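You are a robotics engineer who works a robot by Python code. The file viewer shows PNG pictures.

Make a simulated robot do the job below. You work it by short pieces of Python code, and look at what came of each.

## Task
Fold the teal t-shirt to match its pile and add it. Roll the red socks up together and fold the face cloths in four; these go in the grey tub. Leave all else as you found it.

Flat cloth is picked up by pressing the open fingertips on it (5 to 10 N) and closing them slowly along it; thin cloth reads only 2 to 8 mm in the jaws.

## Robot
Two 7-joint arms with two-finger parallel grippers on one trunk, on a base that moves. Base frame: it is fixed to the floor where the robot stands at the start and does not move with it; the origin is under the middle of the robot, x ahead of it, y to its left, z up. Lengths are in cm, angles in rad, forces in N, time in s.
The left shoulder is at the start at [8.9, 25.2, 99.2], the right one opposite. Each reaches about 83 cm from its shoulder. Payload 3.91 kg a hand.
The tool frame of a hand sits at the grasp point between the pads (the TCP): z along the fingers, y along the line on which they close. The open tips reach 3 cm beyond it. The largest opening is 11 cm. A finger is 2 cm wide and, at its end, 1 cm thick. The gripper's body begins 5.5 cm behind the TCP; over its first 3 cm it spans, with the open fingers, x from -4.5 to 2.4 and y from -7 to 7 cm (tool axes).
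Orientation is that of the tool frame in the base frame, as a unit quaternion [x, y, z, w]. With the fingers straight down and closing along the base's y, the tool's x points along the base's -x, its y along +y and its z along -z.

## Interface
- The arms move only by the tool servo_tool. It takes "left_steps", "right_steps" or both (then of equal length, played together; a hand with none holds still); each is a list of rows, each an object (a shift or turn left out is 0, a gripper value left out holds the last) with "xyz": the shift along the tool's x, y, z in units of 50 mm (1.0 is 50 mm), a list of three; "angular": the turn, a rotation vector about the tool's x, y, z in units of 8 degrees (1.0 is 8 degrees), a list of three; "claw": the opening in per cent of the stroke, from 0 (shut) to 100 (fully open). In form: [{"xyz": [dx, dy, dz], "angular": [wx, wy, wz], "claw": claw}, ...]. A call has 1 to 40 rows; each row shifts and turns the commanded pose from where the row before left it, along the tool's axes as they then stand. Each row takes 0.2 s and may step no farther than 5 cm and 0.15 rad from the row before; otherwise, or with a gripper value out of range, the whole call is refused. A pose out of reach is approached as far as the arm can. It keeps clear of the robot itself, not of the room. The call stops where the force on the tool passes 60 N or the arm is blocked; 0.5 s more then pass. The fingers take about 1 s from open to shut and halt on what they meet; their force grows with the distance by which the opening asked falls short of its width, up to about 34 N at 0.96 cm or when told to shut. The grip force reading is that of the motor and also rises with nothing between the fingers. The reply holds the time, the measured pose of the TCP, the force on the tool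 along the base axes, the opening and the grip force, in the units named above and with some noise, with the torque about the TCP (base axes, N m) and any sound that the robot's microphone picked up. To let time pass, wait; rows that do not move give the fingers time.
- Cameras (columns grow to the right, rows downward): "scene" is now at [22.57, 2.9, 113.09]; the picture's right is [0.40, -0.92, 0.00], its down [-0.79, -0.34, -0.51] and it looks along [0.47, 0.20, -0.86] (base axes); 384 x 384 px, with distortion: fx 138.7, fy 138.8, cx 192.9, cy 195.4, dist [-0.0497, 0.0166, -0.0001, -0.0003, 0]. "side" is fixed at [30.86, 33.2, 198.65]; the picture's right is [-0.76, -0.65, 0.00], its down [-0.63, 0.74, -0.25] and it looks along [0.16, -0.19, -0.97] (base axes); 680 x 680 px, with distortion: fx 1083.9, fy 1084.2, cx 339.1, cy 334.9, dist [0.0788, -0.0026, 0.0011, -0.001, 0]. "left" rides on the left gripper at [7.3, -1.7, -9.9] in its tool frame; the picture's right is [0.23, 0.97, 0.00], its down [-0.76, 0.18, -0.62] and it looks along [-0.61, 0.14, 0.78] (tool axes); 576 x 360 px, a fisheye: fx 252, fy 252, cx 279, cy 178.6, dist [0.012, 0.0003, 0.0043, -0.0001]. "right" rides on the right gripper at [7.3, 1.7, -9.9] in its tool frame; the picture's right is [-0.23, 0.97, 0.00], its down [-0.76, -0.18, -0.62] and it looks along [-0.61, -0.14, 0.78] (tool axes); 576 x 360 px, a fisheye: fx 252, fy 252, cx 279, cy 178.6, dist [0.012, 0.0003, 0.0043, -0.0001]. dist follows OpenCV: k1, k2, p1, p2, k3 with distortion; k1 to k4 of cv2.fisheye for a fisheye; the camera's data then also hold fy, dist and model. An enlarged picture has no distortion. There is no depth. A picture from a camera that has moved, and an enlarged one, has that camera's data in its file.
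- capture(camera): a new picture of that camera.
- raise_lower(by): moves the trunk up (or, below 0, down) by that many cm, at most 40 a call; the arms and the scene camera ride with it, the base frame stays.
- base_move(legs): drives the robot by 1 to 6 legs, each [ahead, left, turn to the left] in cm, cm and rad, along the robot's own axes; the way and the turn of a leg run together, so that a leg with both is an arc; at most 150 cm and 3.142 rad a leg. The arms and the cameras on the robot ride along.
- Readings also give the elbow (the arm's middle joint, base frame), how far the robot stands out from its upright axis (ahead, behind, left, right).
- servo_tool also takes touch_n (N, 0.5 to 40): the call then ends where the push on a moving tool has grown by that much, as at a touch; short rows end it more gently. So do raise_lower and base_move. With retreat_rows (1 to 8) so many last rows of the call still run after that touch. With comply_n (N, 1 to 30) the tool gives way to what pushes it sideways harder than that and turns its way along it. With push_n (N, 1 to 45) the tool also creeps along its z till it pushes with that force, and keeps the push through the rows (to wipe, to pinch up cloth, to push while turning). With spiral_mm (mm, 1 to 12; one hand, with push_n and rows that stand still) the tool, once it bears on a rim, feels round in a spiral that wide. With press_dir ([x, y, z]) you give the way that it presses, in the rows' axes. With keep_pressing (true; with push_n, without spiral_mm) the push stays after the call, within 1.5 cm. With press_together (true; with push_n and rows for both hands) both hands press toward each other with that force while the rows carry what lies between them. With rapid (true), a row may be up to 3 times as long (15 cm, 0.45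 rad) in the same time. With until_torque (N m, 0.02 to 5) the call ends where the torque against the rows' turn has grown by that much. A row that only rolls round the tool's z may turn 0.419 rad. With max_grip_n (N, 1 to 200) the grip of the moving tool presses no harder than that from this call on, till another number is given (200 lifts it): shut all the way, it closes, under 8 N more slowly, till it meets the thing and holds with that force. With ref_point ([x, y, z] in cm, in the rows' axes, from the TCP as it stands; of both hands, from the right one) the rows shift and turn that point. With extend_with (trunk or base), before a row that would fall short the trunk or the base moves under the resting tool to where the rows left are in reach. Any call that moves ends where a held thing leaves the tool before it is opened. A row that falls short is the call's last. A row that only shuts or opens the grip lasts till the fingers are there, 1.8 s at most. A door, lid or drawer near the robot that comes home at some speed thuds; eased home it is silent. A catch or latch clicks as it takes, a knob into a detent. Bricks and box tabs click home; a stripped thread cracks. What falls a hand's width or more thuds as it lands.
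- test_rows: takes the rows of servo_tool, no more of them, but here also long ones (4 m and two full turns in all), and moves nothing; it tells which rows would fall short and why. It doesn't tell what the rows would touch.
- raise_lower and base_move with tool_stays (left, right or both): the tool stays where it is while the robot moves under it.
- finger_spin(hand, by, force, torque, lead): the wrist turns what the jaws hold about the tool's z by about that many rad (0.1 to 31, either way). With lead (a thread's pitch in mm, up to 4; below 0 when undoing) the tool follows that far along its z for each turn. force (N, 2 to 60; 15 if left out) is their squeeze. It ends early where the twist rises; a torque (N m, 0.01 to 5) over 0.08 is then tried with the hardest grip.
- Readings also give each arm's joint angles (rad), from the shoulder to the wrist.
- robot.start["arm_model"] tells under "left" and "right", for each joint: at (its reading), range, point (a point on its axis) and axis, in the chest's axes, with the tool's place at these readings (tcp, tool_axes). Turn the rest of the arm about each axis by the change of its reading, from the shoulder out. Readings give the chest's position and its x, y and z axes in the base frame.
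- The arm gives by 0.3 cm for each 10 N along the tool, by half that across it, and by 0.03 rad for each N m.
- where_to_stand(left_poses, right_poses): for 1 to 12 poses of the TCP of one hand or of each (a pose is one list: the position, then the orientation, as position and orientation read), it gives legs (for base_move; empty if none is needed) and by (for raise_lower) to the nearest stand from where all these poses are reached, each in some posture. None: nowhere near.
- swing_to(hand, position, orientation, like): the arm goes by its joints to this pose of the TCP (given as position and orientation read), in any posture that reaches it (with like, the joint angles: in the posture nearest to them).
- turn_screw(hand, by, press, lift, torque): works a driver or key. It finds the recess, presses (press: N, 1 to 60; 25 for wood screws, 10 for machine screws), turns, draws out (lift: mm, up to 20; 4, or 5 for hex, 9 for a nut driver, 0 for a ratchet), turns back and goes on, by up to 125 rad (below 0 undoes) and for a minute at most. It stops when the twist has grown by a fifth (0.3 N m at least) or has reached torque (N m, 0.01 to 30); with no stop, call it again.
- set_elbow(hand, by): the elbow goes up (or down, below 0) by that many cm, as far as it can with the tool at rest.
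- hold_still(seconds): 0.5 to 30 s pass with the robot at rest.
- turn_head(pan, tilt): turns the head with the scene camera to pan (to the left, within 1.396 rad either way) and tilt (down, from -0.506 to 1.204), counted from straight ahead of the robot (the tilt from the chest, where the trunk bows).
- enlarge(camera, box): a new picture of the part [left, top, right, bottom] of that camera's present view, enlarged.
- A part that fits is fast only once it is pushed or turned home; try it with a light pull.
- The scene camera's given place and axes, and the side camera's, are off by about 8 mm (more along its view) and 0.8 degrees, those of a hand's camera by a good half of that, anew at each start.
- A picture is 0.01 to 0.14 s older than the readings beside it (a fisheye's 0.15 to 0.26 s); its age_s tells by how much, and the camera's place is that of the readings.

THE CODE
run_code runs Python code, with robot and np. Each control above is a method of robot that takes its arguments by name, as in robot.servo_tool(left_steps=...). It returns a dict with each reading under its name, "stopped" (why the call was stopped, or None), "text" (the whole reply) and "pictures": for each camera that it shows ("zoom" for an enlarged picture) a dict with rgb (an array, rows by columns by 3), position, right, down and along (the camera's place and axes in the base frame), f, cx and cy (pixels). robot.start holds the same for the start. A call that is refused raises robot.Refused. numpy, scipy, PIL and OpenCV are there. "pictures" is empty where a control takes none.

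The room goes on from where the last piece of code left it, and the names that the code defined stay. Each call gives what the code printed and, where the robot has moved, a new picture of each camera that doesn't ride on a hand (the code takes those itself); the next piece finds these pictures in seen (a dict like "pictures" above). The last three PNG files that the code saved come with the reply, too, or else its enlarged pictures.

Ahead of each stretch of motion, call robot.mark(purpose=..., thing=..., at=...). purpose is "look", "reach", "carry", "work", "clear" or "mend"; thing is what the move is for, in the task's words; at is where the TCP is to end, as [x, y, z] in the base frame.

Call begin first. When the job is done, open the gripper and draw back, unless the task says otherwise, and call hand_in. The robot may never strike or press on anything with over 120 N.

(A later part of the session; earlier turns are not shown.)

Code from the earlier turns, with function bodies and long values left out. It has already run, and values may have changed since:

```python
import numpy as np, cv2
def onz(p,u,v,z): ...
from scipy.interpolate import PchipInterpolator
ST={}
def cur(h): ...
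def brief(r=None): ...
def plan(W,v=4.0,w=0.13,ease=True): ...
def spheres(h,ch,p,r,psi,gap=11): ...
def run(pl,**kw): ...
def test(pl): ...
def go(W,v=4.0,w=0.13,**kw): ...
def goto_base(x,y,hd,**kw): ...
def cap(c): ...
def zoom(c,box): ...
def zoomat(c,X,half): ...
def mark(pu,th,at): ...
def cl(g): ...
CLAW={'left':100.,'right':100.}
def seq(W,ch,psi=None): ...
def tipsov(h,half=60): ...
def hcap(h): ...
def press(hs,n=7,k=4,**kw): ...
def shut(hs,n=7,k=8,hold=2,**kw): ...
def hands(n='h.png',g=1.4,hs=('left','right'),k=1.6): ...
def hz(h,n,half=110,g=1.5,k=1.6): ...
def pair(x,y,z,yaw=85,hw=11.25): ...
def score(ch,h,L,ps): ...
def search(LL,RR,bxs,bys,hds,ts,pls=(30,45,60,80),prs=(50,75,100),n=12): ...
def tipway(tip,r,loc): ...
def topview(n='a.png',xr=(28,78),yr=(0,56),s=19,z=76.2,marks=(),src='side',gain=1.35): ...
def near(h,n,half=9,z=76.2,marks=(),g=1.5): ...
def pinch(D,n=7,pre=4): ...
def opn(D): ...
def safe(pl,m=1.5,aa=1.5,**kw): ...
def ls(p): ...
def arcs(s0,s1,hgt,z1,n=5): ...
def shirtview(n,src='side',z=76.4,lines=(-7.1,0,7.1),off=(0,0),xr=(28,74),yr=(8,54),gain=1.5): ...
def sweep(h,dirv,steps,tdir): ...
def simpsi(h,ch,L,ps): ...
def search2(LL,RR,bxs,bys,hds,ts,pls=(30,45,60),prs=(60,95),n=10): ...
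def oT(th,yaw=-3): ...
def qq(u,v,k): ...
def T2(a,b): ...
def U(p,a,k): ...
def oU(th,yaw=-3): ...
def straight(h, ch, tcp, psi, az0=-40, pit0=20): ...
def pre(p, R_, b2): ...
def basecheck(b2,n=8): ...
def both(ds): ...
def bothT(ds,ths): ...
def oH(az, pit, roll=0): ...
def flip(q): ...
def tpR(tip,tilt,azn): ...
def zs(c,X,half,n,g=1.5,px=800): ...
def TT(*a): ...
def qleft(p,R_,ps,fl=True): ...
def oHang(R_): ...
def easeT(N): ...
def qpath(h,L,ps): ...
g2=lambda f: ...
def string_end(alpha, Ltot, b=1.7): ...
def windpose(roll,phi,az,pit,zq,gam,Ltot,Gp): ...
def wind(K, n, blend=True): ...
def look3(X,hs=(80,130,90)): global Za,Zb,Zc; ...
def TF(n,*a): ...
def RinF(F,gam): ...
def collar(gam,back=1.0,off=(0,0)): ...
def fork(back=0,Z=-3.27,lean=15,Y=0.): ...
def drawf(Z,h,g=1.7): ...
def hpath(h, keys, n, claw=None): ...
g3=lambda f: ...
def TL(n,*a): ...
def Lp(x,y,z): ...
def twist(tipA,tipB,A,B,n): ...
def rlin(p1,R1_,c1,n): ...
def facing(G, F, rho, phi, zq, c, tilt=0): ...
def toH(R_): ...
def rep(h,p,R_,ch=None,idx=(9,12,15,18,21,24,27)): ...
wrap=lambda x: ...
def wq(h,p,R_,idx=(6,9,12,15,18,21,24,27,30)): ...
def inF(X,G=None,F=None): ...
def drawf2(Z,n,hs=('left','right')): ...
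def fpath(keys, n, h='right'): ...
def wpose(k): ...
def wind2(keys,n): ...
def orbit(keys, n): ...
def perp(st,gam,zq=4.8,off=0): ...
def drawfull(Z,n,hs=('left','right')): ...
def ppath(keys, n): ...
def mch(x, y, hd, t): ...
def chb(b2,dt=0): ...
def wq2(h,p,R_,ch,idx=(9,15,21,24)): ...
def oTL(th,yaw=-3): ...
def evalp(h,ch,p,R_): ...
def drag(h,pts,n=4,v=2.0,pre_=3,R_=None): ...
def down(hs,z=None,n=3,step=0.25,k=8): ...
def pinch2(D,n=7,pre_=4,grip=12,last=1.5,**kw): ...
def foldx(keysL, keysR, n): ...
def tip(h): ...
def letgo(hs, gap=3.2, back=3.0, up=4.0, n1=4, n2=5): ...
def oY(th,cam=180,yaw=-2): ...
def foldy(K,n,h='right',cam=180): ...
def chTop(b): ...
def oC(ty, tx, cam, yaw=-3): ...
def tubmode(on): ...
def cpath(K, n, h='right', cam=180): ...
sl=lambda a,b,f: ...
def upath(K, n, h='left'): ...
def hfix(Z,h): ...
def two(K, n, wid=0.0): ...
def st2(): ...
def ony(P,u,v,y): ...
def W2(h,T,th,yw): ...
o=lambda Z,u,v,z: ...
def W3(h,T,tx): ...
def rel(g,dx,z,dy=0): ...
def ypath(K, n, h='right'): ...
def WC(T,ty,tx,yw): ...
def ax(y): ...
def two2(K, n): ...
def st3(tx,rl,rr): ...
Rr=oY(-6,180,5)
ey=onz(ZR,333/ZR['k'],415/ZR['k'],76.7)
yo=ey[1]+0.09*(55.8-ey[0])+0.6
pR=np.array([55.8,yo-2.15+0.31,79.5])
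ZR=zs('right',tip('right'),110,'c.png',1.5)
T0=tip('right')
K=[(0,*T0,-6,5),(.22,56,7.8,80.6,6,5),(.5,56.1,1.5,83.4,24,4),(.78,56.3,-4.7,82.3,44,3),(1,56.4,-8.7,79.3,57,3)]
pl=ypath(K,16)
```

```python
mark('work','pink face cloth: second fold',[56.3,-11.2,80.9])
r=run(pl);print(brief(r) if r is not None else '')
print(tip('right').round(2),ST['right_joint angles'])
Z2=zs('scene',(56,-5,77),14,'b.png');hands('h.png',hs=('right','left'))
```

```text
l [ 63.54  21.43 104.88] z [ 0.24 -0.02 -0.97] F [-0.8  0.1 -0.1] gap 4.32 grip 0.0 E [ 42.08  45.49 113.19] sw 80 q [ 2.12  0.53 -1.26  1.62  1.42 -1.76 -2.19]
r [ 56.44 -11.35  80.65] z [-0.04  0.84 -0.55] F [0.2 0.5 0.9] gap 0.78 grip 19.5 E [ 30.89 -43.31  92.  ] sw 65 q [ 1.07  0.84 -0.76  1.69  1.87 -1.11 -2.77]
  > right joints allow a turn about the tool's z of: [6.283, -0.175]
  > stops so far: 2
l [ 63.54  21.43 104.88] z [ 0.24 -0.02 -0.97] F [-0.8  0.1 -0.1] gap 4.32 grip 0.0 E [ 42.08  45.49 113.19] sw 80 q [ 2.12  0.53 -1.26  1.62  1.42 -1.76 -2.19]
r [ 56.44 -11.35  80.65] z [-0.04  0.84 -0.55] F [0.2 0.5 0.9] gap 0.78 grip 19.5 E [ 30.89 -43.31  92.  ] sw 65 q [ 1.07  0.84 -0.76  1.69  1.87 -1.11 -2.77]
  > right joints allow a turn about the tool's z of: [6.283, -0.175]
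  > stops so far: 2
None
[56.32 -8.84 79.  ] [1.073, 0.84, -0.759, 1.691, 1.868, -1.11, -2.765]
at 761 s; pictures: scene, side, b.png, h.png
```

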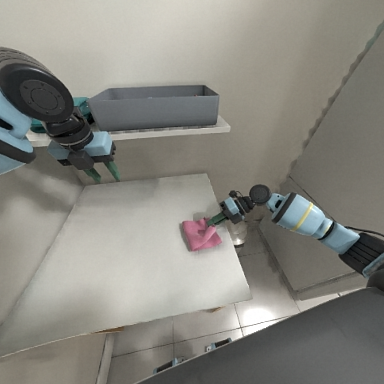

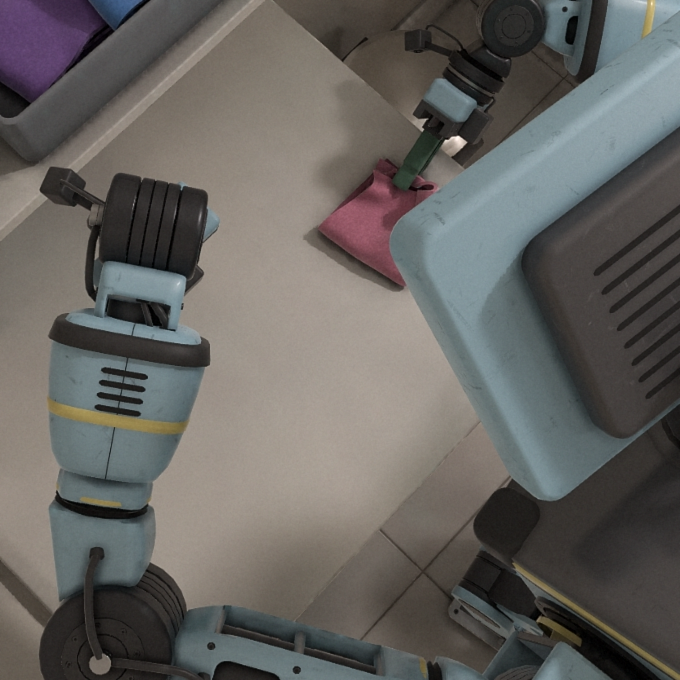

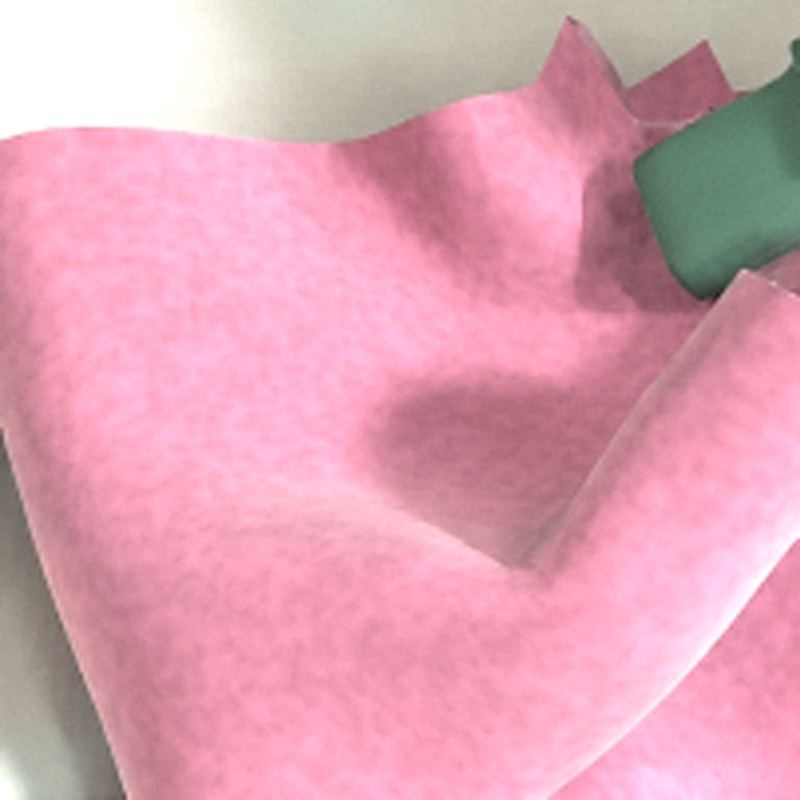

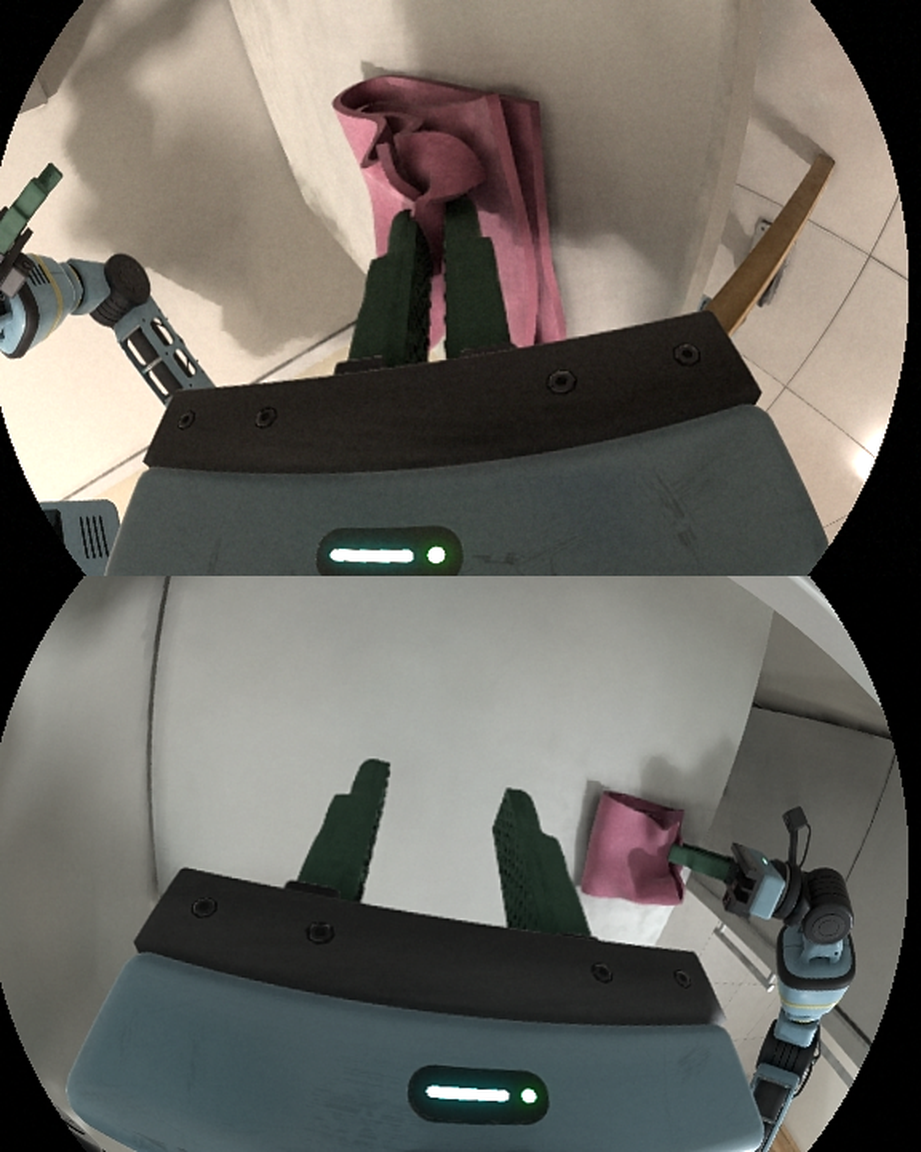

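```python
Z=zs('side',(56,-6,77),85,'a.png');Z2=zs('scene',(56,-6,77),32,'b.png',g=1.1);Z3=zs('left',(56,-6,77),55,'c.png',g=1.3)
```

```text
at 761 s; pictures: a.png, b.png, c.png
```

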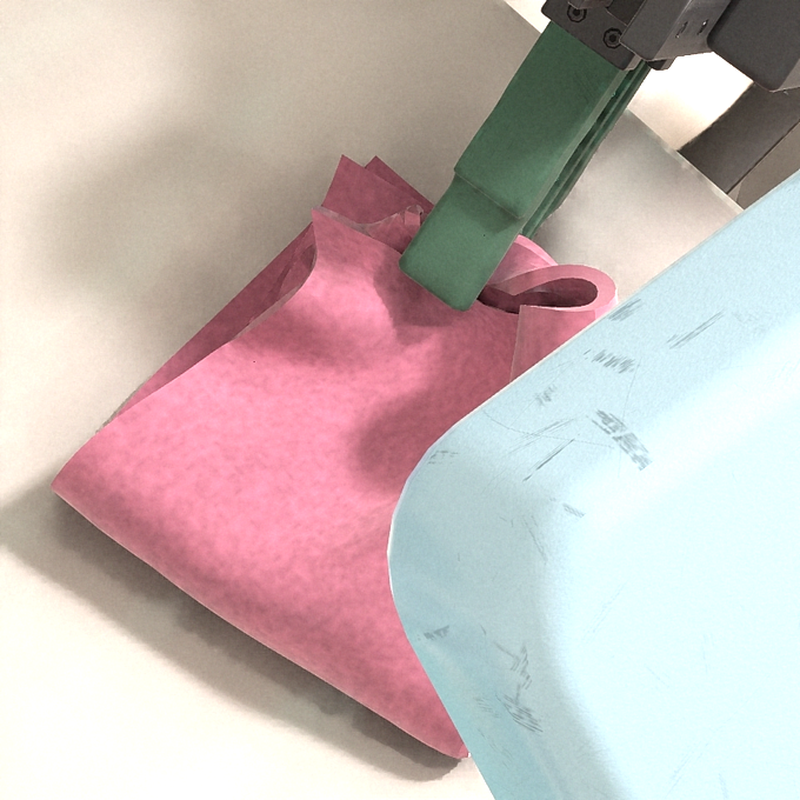

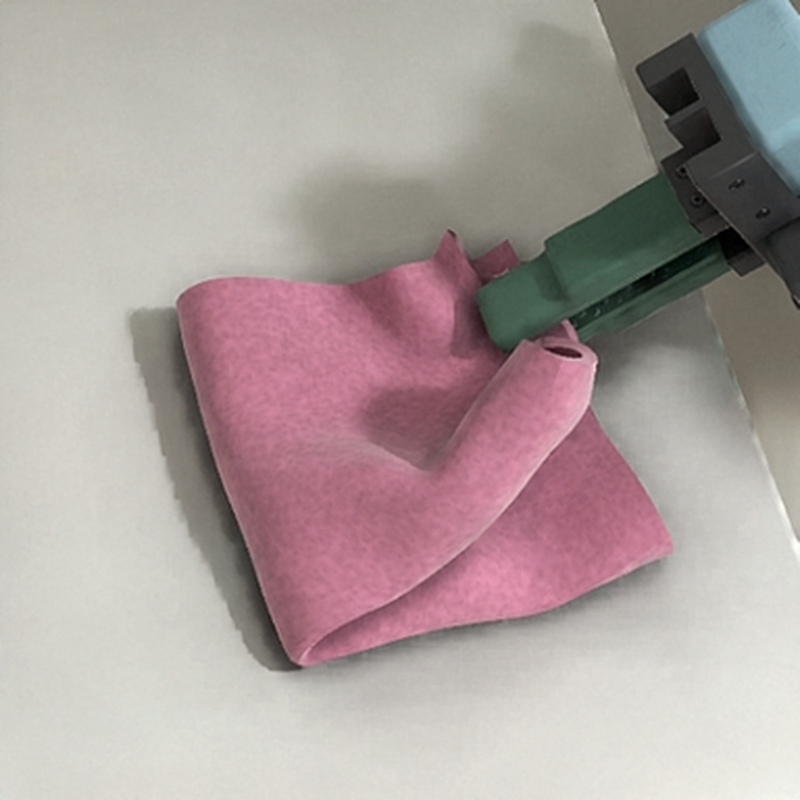

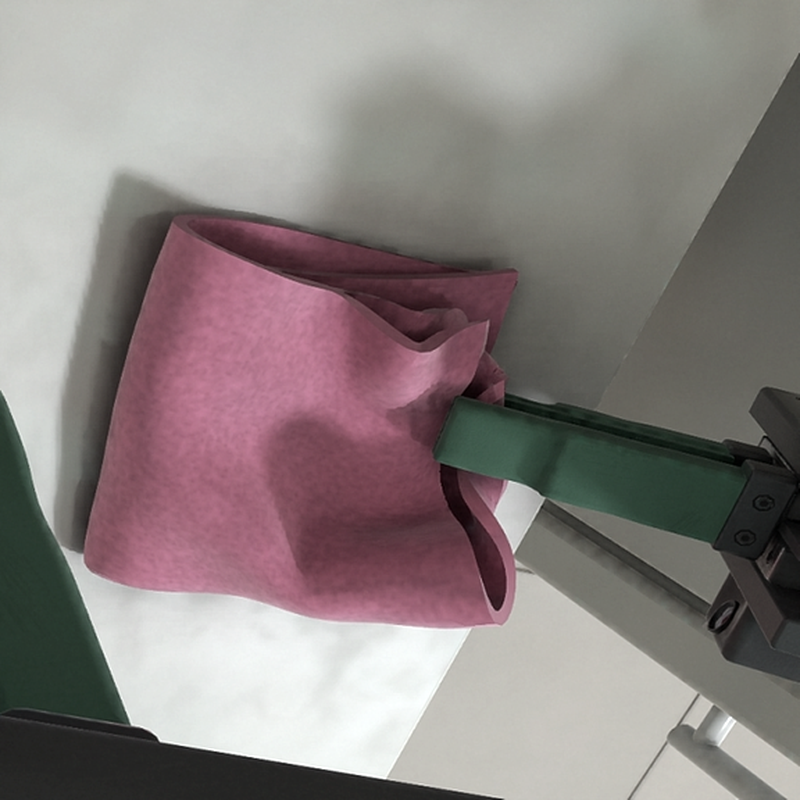

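```python
print('spine far',TT((Z,(52,488)),(Z2,(179,300)),(Z3,(175,216))))
print('spine near',TT((Z,(465,757)),(Z2,(303,663)),(Z3,(87,565))))
print('low far corner',TT((Z,(343,155)),(Z2,(508,240)),(Z3,(517,270))), o(Z,343,155,76.8),o(Z,376,157,76.3))
print('low near corner',o(Z2,672,550,76.0),o(Z2,672,550,76.5))
print('top far corner',TT((Z,(314,209)),(Z2,(449,230)),(Z3,(489,321))))
print('tube top',TT((Z,(612,290)),(Z2,(597,358)),(Z3,(505,622))))
print('fingertip',TT((Z,(401,265)),(Z2,(477,295)),(Z3,(456,399))))
```

```text
[61.34  1.25 76.6 ] [0.15, 0.41, 0.28]
spine far [61.34  1.25 76.6 ]
[48.69 -0.43 75.68] [0.39, 0.49, 0.36]
spine near [48.69 -0.43 75.68]
[ 61.44 -10.55  76.66] [0.25, 0.5, 0.34]
low far corner [ 61.44 -10.55  76.66] [ 61.5 -10.3  76.8] [ 60.9 -10.9  76.3]
low near corner [ 49.7 -13.   76. ] [ 49.5 -12.9  76.5]
[60.32 -7.92 79.6 ] [0.26, 0.47, 0.3]
top far corner [60.32 -7.92 79.6 ]
[52.37 -9.75 83.53] [0.44, 0.75, 0.53]
tube top [52.37 -9.75 83.53]
[57.73 -8.2  79.43] [0.23, 0.47, 0.34]
fingertip [57.73 -8.2  79.43]
at 761 s; pictures: none, as the robot has not moved
```

```python
mark('work','pink face cloth: second fold',[56.4,-12.1,80.6])
p,R_=cur('right')
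pl={'right':[(p,R_,CLAW['right']),(p+[0,-0.35,0.0],R_,CLAW['right']),(p+[0,-0.7,0.0],R_,CLAW['right'])]}
run(pl)
mark('clear','pink face cloth',[56.6,-16,86])
pl=letgo(['right'],gap=4.5,back=6,up=1.5);safe(pl,psi={'left':90,'right':68});run(pl)
Z=zs('side',(56,-6,77),85,'a.png');Z2=zs('scene',(56,-6,77),32,'b.png',g=1.1);Z3=zs('left',(56,-6,77),55,'c.png',g=1.3)
```

```text
l [ 63.53  21.4  104.88] z [ 0.24 -0.02 -0.97] F [-0.7  0.1  0. ] gap 4.32 grip 0.1 E [ 42.08  45.49 113.19] sw 80 q [ 2.12  0.53 -1.26  1.62  1.42 -1.76 -2.19]
r [ 56.47 -12.08  80.64] z [-0.04  0.84 -0.55] F [0.  0.4 1.1] gap 0.78 grip 19.8 E [ 30.59 -43.59  92.18] sw 65 q [ 1.07  0.85 -0.75  1.69  1.88 -1.12 -2.78]
  > right joints allow a turn about the tool's z of: [6.283, -0.175]
  > stops so far: 2
right rows 9 margin (np.float64(0.2), 0, array([ 1.12,  0.89, -0.84,  1.69,  1.93, -1.07, -2.8 ])) out of reach [] {'table': (4.5, 'body', 0)}
arm-arm (np.float64(34.0), 'body', 'body', 4)
l [ 63.53  21.42 104.87] z [ 0.24 -0.02 -0.97] F [-0.7  0.3 -0.1] gap 4.32 grip 0.1 E [ 42.08  45.49 113.19] sw 80 q [ 2.12  0.53 -1.26  1.62  1.42 -1.76 -2.19]
r [ 56.66 -16.08  87.05] z [-0.05  0.84 -0.54] F [0.1 0.3 0.9] gap 4.48 grip 0.0 E [ 30.09 -46.01  95.1 ] sw 65 q [ 1.11  0.95 -0.65  1.74  1.98 -1.22 -2.74]
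  > right joints allow a turn about the tool's z of: [6.283, -0.349]
  > stops so far: 2
at 764 s; pictures: scene, side, a.png, b.png, c.png
```

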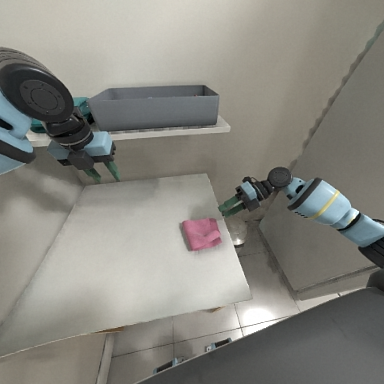

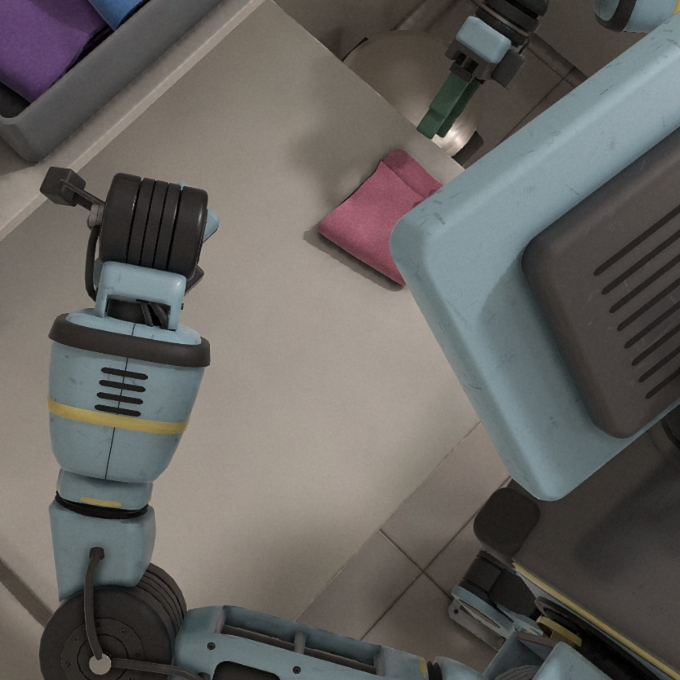

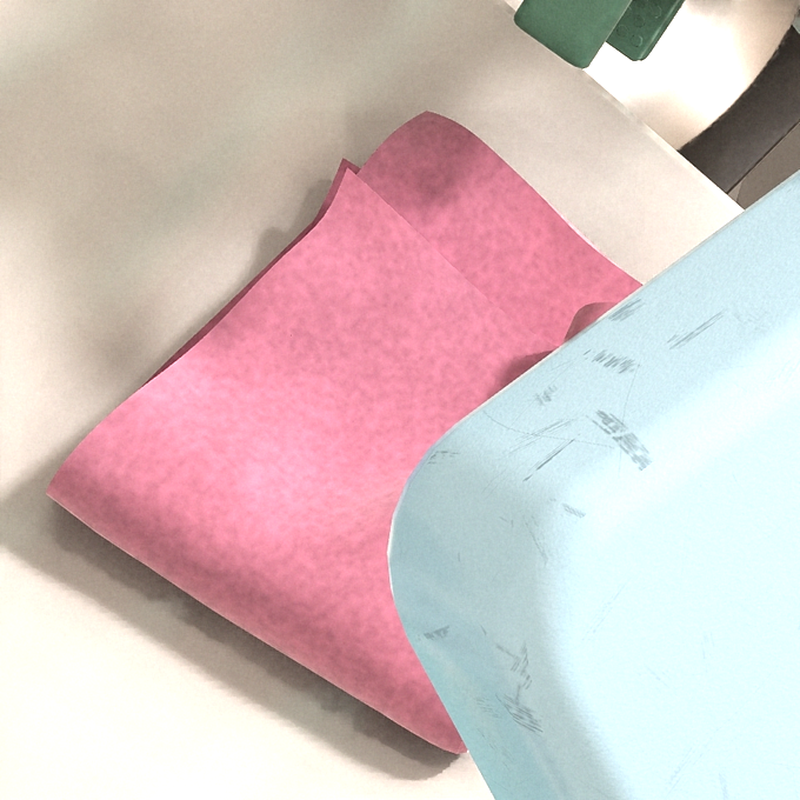

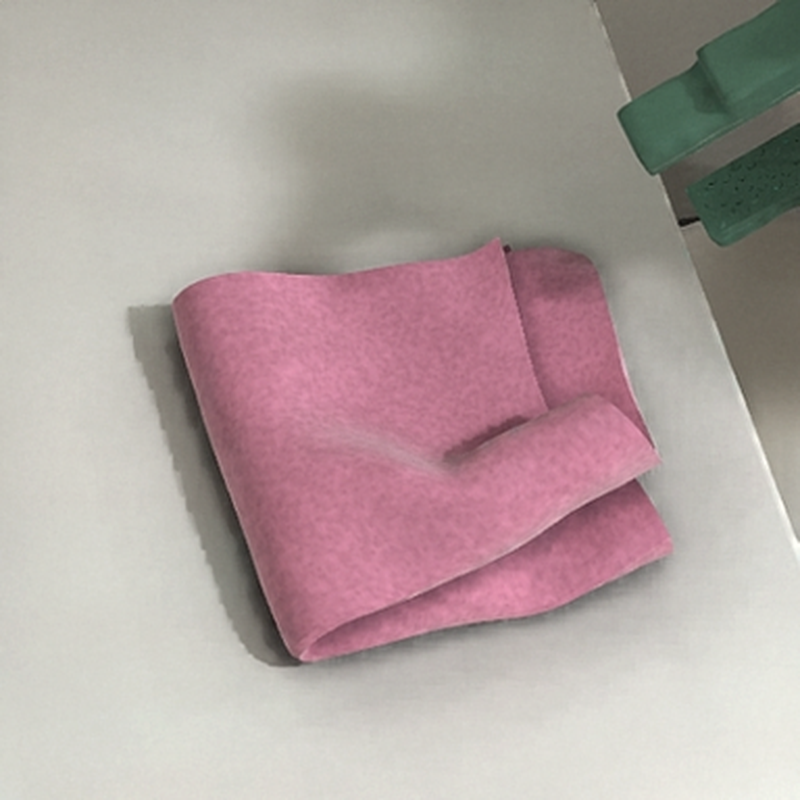

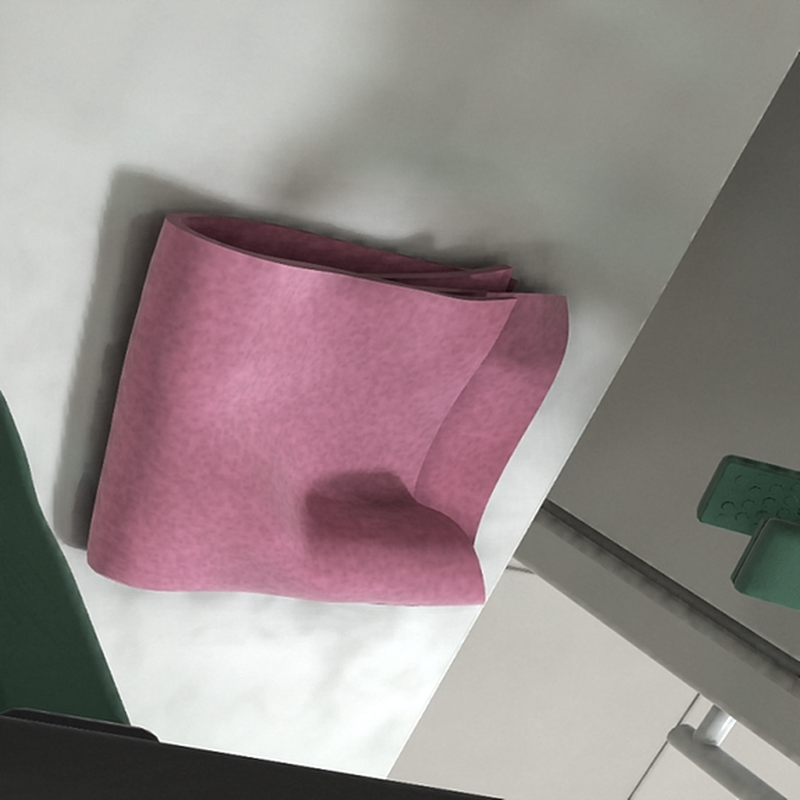

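```python
print('spine far',TT((Z,(47,492)),(Z2,(173,300)),(Z3,(167,215))))
print('spine near',TT((Z,(463,754)),(Z2,(303,659)),(Z3,(89,565))))
print('low far corner',TT((Z,(343,158)),(Z3,(513,267))))
print('top far corner',TT((Z,(347,167)),(Z2,(499,238)),(Z3,(517,299))))
print('inner far corner',TT((Z,(427,111)),(Z2,(585,256)),(Z3,(566,295))))
print('tube end',TT((Z2,(661,463)),(Z3,(485,602))))
print('low near',o(Z2,672,550,75.8))
Z4=zs('right',(56,-6,77),130,'d.png',g=1.3)
```

```text
[61.35  1.46 76.62] [0.1, 0.43, 0.33]
spine far [61.35  1.46 76.62]
[48.76 -0.44 75.8 ] [0.4, 0.5, 0.36]
spine near [48.76 -0.44 75.8 ]
[ 61.39 -10.16  76.64] [0.12, 0.12]
low far corner [ 61.39 -10.16  76.64]
[60.79 -9.92 77.92] [0.28, 0.48, 0.34]
top far corner [60.79 -9.92 77.92]
[ 60.75 -13.24  75.89] [0.31, 0.53, 0.32]
inner far corner [ 60.75 -13.24  75.89]
[ 50.81 -12.36  79.47] [0.22, 0.22]
tube end [ 50.81 -12.36  79.47]
low near [ 49.8 -13.1  75.8]
at 764 s; pictures: d.png
```

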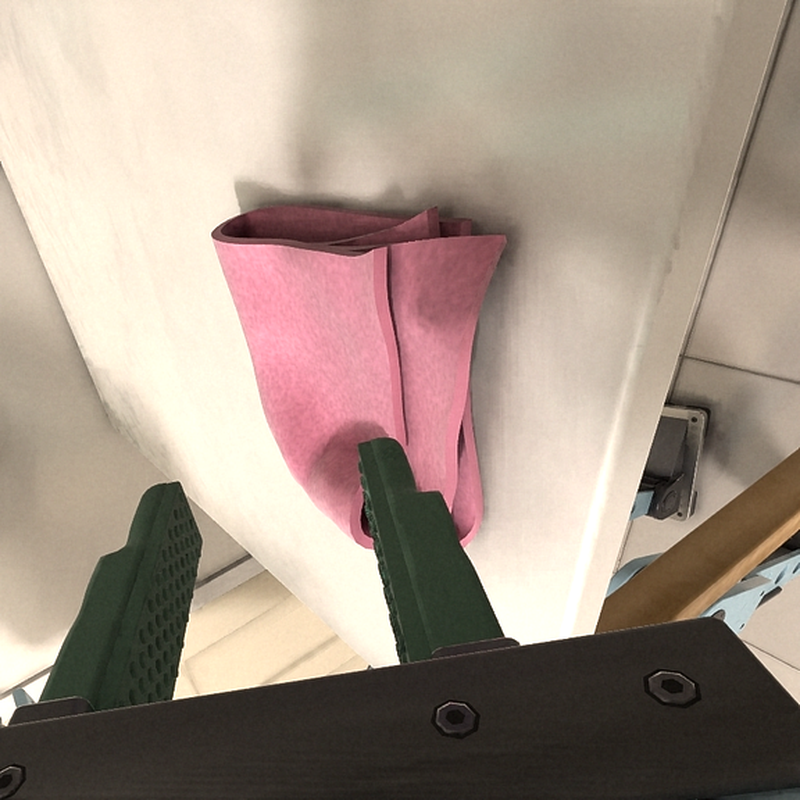

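```python
T0=tip('right')
K=[(0,*T0,57,3),(.5,55.6,-5.5,85.0,25,5),(1,54.7,0.05,80.2,-6,7)]
pl=ypath(K,13)
pl['right']=[(a,b,c if i<2 else cl(4.9)) for i,(a,b,c) in enumerate(pl['right'])]
ok=safe(pl,psi={'left':90,'right':85})
if ok:
    mark('reach','pink face cloth: its spine',list(pl['right'][-1][0]))
    run(pl)
    print(tip('right').round(2))
    Z=zs('side',(55,-3,77),85,'a.png');Z2=zs('scene',(56,-4,77),32,'b.png',g=1.1);hands('h.png',hs=('right','left'))
```

```text
right start off [ 0. -0. -0.] max step 0.094
right rows 13 margin (np.float64(0.12), 0, array([ 1.47,  1.1 , -1.18,  1.74,  2.24, -1.01, -2.88])) out of reach [] {}
arm-arm (np.float64(10.0), 'body', 'wrist', 13)
l [ 63.53  21.4  104.88] z [ 0.24 -0.02 -0.97] F [-0.5  0.   0.3] gap 4.32 grip 0.1 E [ 42.08  45.49 113.19] sw 80 q [ 2.12  0.53 -1.26  1.62  1.42 -1.76 -2.19]
r [54.7   0.34 83.1 ] z [ 0.01 -0.1  -0.99] F [0.2 0.3 0.9] gap 4.89 grip 0.1 E [ 45.98 -27.31  99.91] sw 75 q [ 1.72  0.34 -1.4   1.72  1.2  -1.77 -1.89]
  > right joints allow a turn about the tool's z of: [4.887, -1.047]
  > stops so far: 2
[54.74  0.03 80.12]
at 767 s; pictures: scene, side, a.png, b.png, h.png
```

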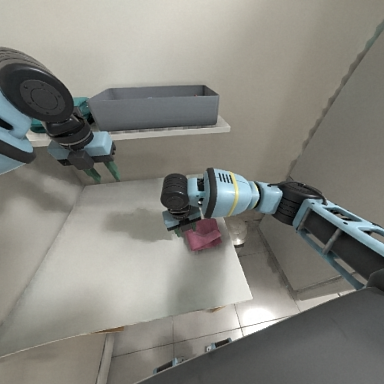

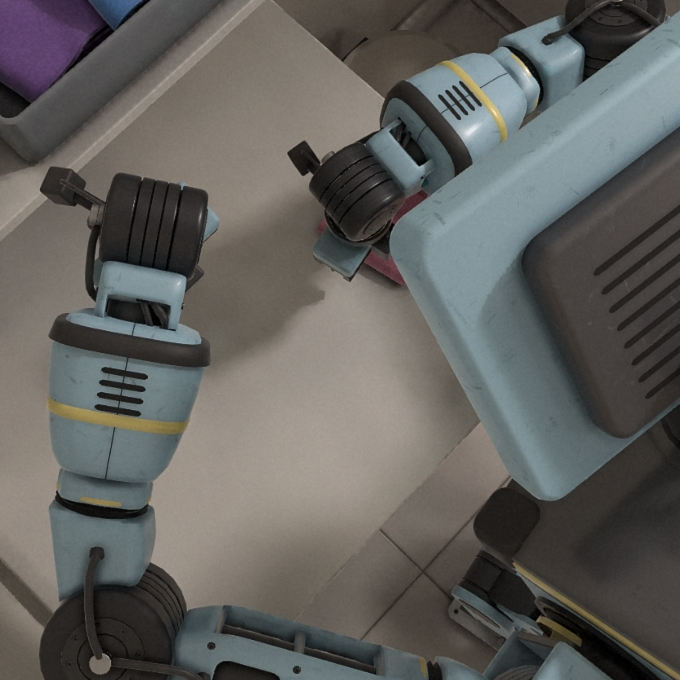

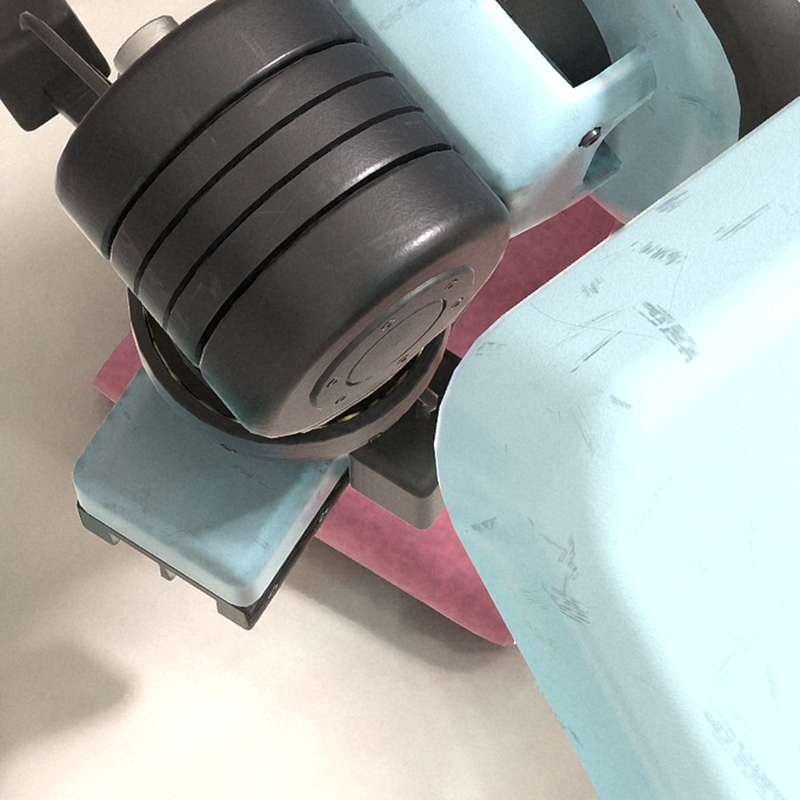

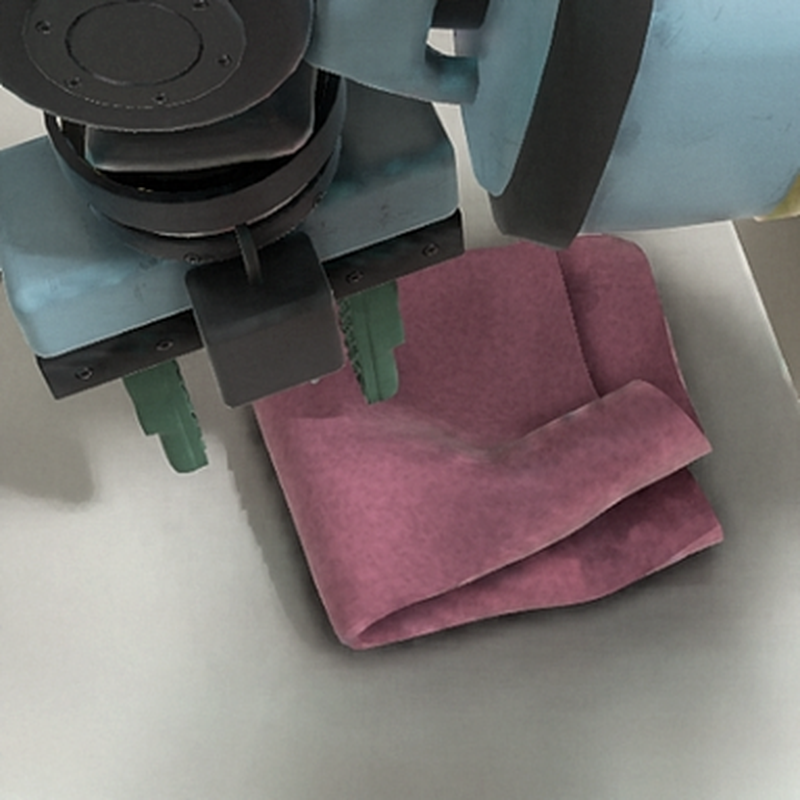

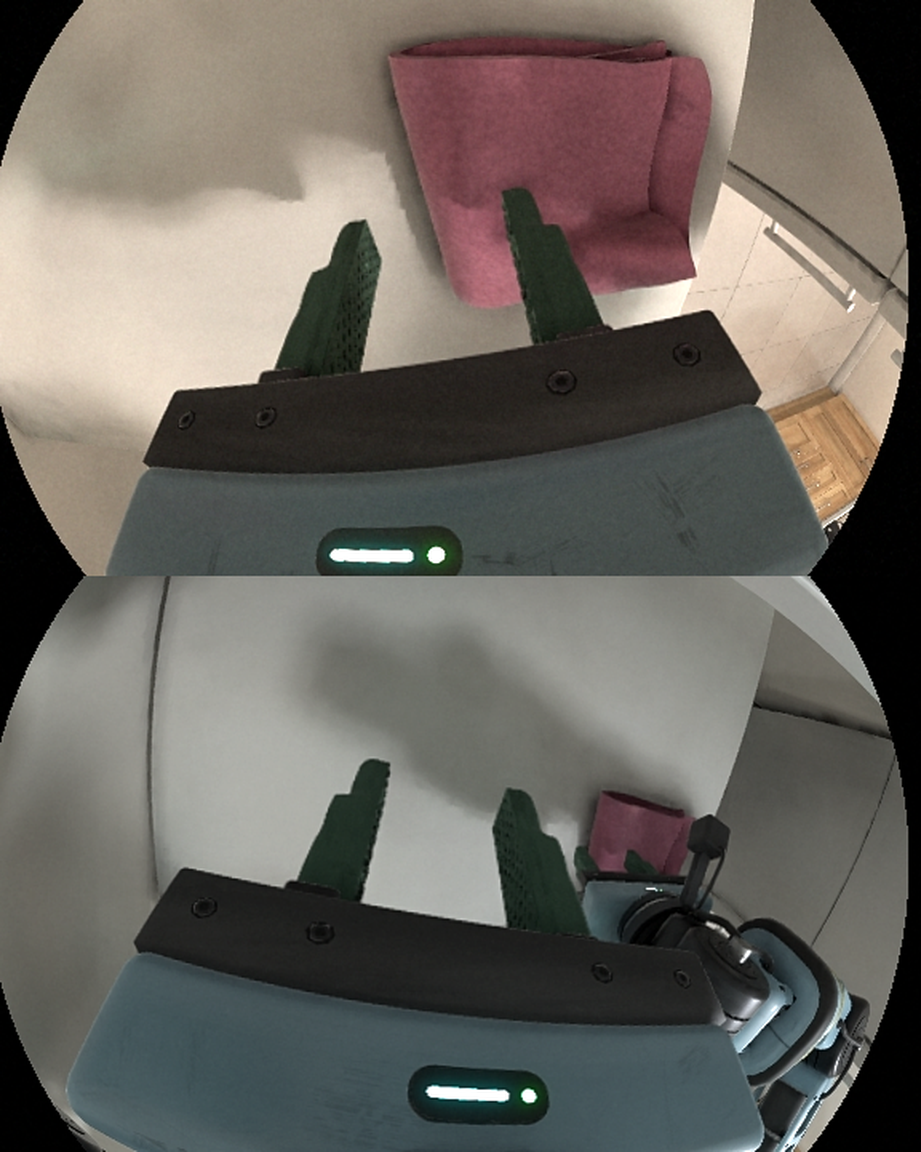

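```python
Z4=zs('right',(55,-4,77),125,'d.png',g=1.5)
```

```text
at 767 s; pictures: d.png
```

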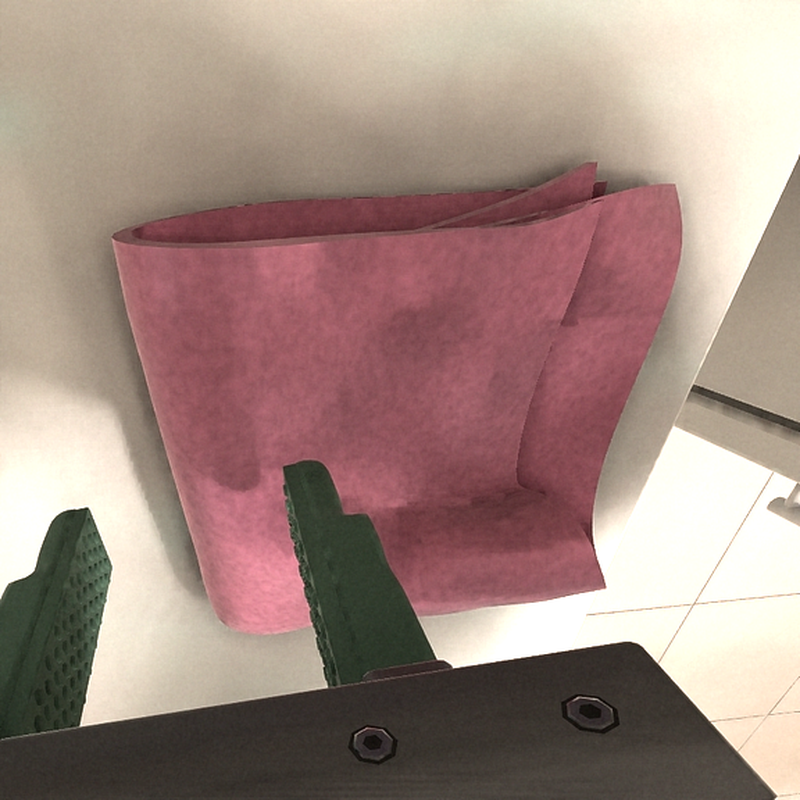

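```python
for n_,(u,v,z) in dict(sf=(112,238,77.2),sm=(165,440,77.1),sn=(222,622,76.8),TOf=(600,201,78.2),TOm=(548,350,77.8),TOn=(517,480,77.8),TIf=(677,184,76.4),TIm=(657,340,76.8),TIn=(600,480,77.2),LI=(597,162,77),LO=(607,183,76.3),LIin=(420,231,76.7),tube=(605,588,79.8)).items(): print(n_,o(Z4,u,v,z))
```

```text
sf [61.   1.  77.2]
sm [55.9  0.5 77.1]
sn [48.5 -0.6 76.8]
TOf [ 60.5 -10.2  78.2]
TOm [ 57.1 -10.1  77.8]
TOn [ 53.3 -10.2  77.8]
TIf [ 60.4 -13.5  76.4]
TIm [ 56.7 -14.1  76.8]
TIn [ 52.5 -13.5  77.2]
LI [ 61.1 -10.8  77. ]
LO [ 60.6 -11.6  76.3]
LIin [60.2 -6.7 76.7]
tube [ 50.1 -12.7  79.8]
at 767 s; pictures: none, as the robot has not moved
```

```python
p,R_=cur('right')
mark('reach','pink face cloth: its spine',[54.7,0.3,79.8])
L=[(p,R_,CLAW['right'])]+[(p-[0,0,d],R_,CLAW['right']) for d in (0.5,1.0,1.5,2.0,2.4,2.7,2.9,3.1,3.25,3.4,3.55)]
run({'right':L},touch_n=2.0)
print(tip('right').round(2),ST['right_ft_force'])
```

```text
STOPPED: stopped in row 9 (right hand): the force on the tool changed by as much as was asked; the commanded pose now lies on the row's line, as far along as the tool got
l [ 63.53  21.41 104.88] z [ 0.24 -0.02 -0.97] F [-0.5  0.   0.1] gap 4.32 grip 0.0 E [ 42.08  45.49 113.19] sw 80 q [ 2.12  0.53 -1.26  1.62  1.42 -1.76 -2.19]
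r [54.73  0.35 80.3 ] z [ 0.02 -0.1  -0.99] F [0.3 0.2 2.2] gap 4.89 grip 0.0 E [ 45.49 -27.21  98.59] sw 75 q [ 1.68  0.33 -1.42  1.69  1.16 -1.72 -1.9 ]
  > right joints allow a turn about the tool's z of: [5.061, -1.047]
  > stops so far: 2
  > stopped in row 9 (right hand): the force on the tool changed by as much as was asked; the commanded pose now lies on the row's line, as far along as the tool got
[54.78  0.04 77.32] [0.3, 0.2, 2.2]
at 770 s; pictures: scene, side
```

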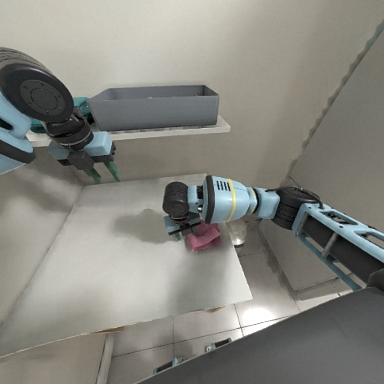

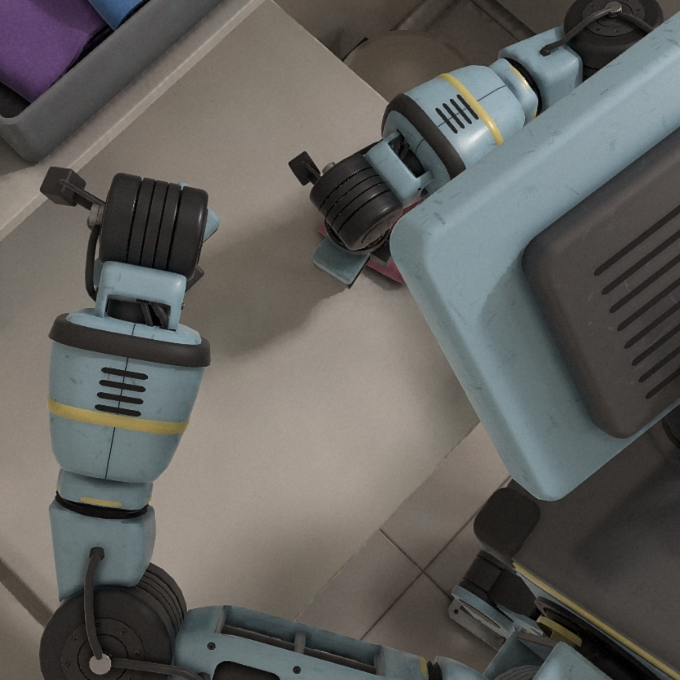

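```python
p,R_=cur('right')
d=np.array([np.sin(np.radians(6)),-np.cos(np.radians(6)),0])
mark('work','pink face cloth: draw the top layer even',list(p+2.3*d))
L=[(p,R_,CLAW['right'])]+[(p+d*s-[0,0,0.05],R_,CLAW['right']) for s in (0.25,0.65,1.1,1.55,2.0,2.3)]
run({'right':L})
print(tip('right').round(2),ST['right_ft_force'])
Z4=zs('right',(55,-5,77),135,'d.png',g=1.5);Z2=zs('scene',(56,-5,77),32,'b.png',g=1.2)
```

```text
l [ 63.53  21.41 104.88] z [ 0.24 -0.02 -0.97] F [-0.6  0.1  0.2] gap 4.32 grip 0.0 E [ 42.08  45.49 113.19] sw 80 q [ 2.12  0.53 -1.26  1.62  1.42 -1.76 -2.19]
r [54.95 -1.99 80.2 ] z [ 0.01 -0.1  -0.99] F [0.2 1.1 2.2] gap 4.86 grip 0.1 E [ 45.   -29.4   98.69] sw 75 q [ 1.67  0.4  -1.42  1.73  1.16 -1.72 -1.93]
  > right joints allow a turn about the tool's z of: [5.061, -1.047]
  > stops so far: 2
[54.99 -2.29 77.22] [0.2, 1.1, 2.2]
at 771 s; pictures: scene, side, d.png, b.png
```

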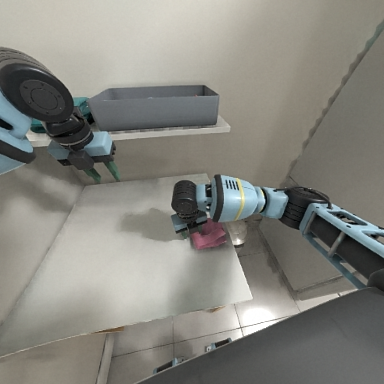

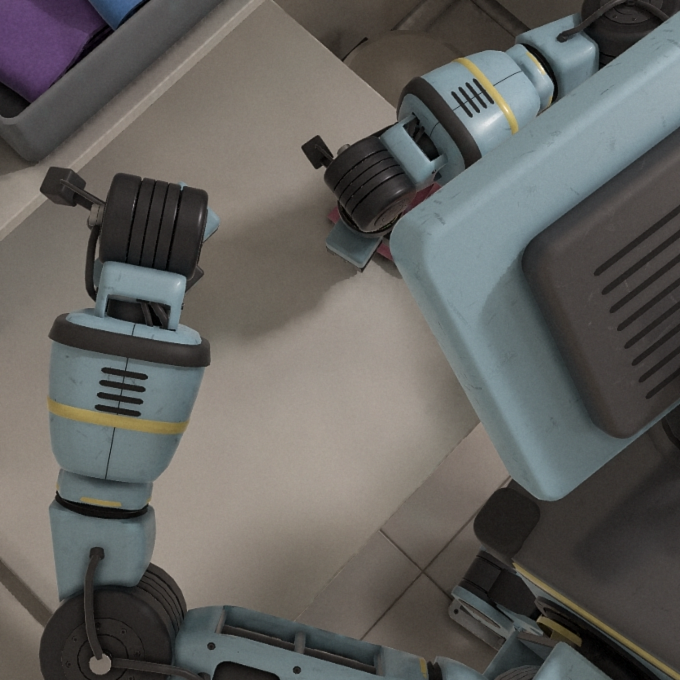

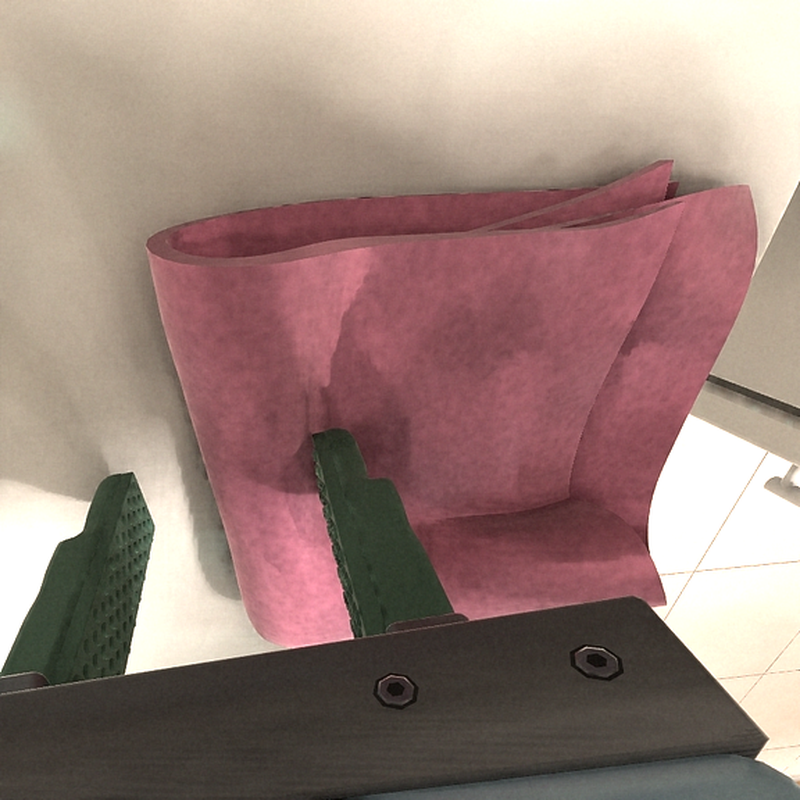

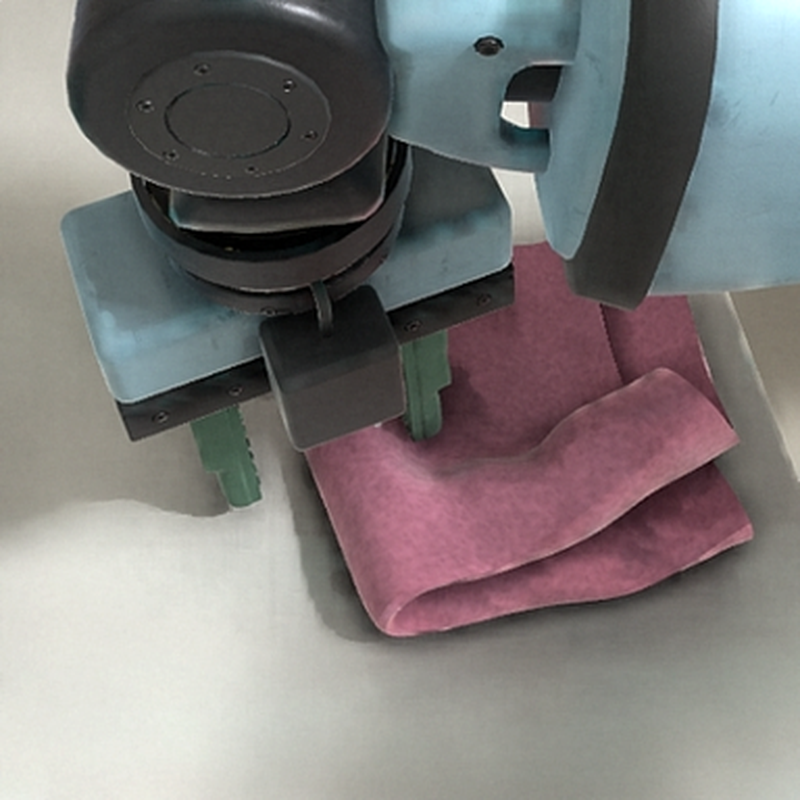

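```python
p,R_=cur('right')
mark('mend','pink face cloth: back from the table edge',list(p-4.3*d))
L=[(p,R_,CLAW['right'])]+[(p-d*4.3*s,R_,CLAW['right']) for s in easeT(7)[1:]]
T1=tip('right')-d*4.3
K=[(0,*T1,-6,7),(.25,T1[0]+.1,T1[1]-0.3,79.8,-5,6),(.6,56,-3.2,80.9,0,3),(1,57.0,-7.1,79.9,4,1)]
fs=easeT(10);A=PchipInterpolator([k[0] for k in K],np.array([k[1:] for k in K],float))(fs)
L+=[(a[:3]-oY(a[3],180,a[4]).apply([0,0,3]),oY(a[3],180,a[4]),CLAW['right'] if i<5 else cl(3.3)) for i,a in enumerate(A)][1:]
pl={'right':L}
print(safe(pl,m=0.5,psi={'left':90,'right':78}))
run(pl)
print(tip('right').round(2),ST['right_ft_force'])
Z4=zs('right',(56,-5,77),135,'d.png',g=1.5);Z2=zs('scene',(56,-4,77),32,'b.png',g=1.2)
```

```text
right rows 17 margin (np.float64(0.35), 10, array([ 1.81,  0.31, -1.51,  1.69,  1.29, -1.66, -1.83])) out of reach [] {}
arm-arm (np.float64(9.3), 'body', 'wrist', 10)
True
l [ 63.53  21.4  104.88] z [ 0.24 -0.02 -0.97] F [-0.7 -0.1  0.2] gap 4.32 grip 0.0 E [ 42.08  45.49 113.19] sw 80 q [ 2.12  0.53 -1.26  1.62  1.42 -1.76 -2.19]
r [56.95 -7.33 82.93] z [ 0.    0.06 -1.  ] F [0.2 0.2 0.6] gap 3.48 grip 0.0 E [ 42.5  -35.69  99.09] sw 70 q [ 1.63  0.6  -1.26  1.81  1.24 -1.63 -1.98]
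  > right joints allow a turn about the tool's z of: [5.061, -1.047]
  > stops so far: 2
[56.96 -7.14 79.94] [0.2, 0.2, 0.6]
at 775 s; pictures: scene, side, d.png, b.png
```

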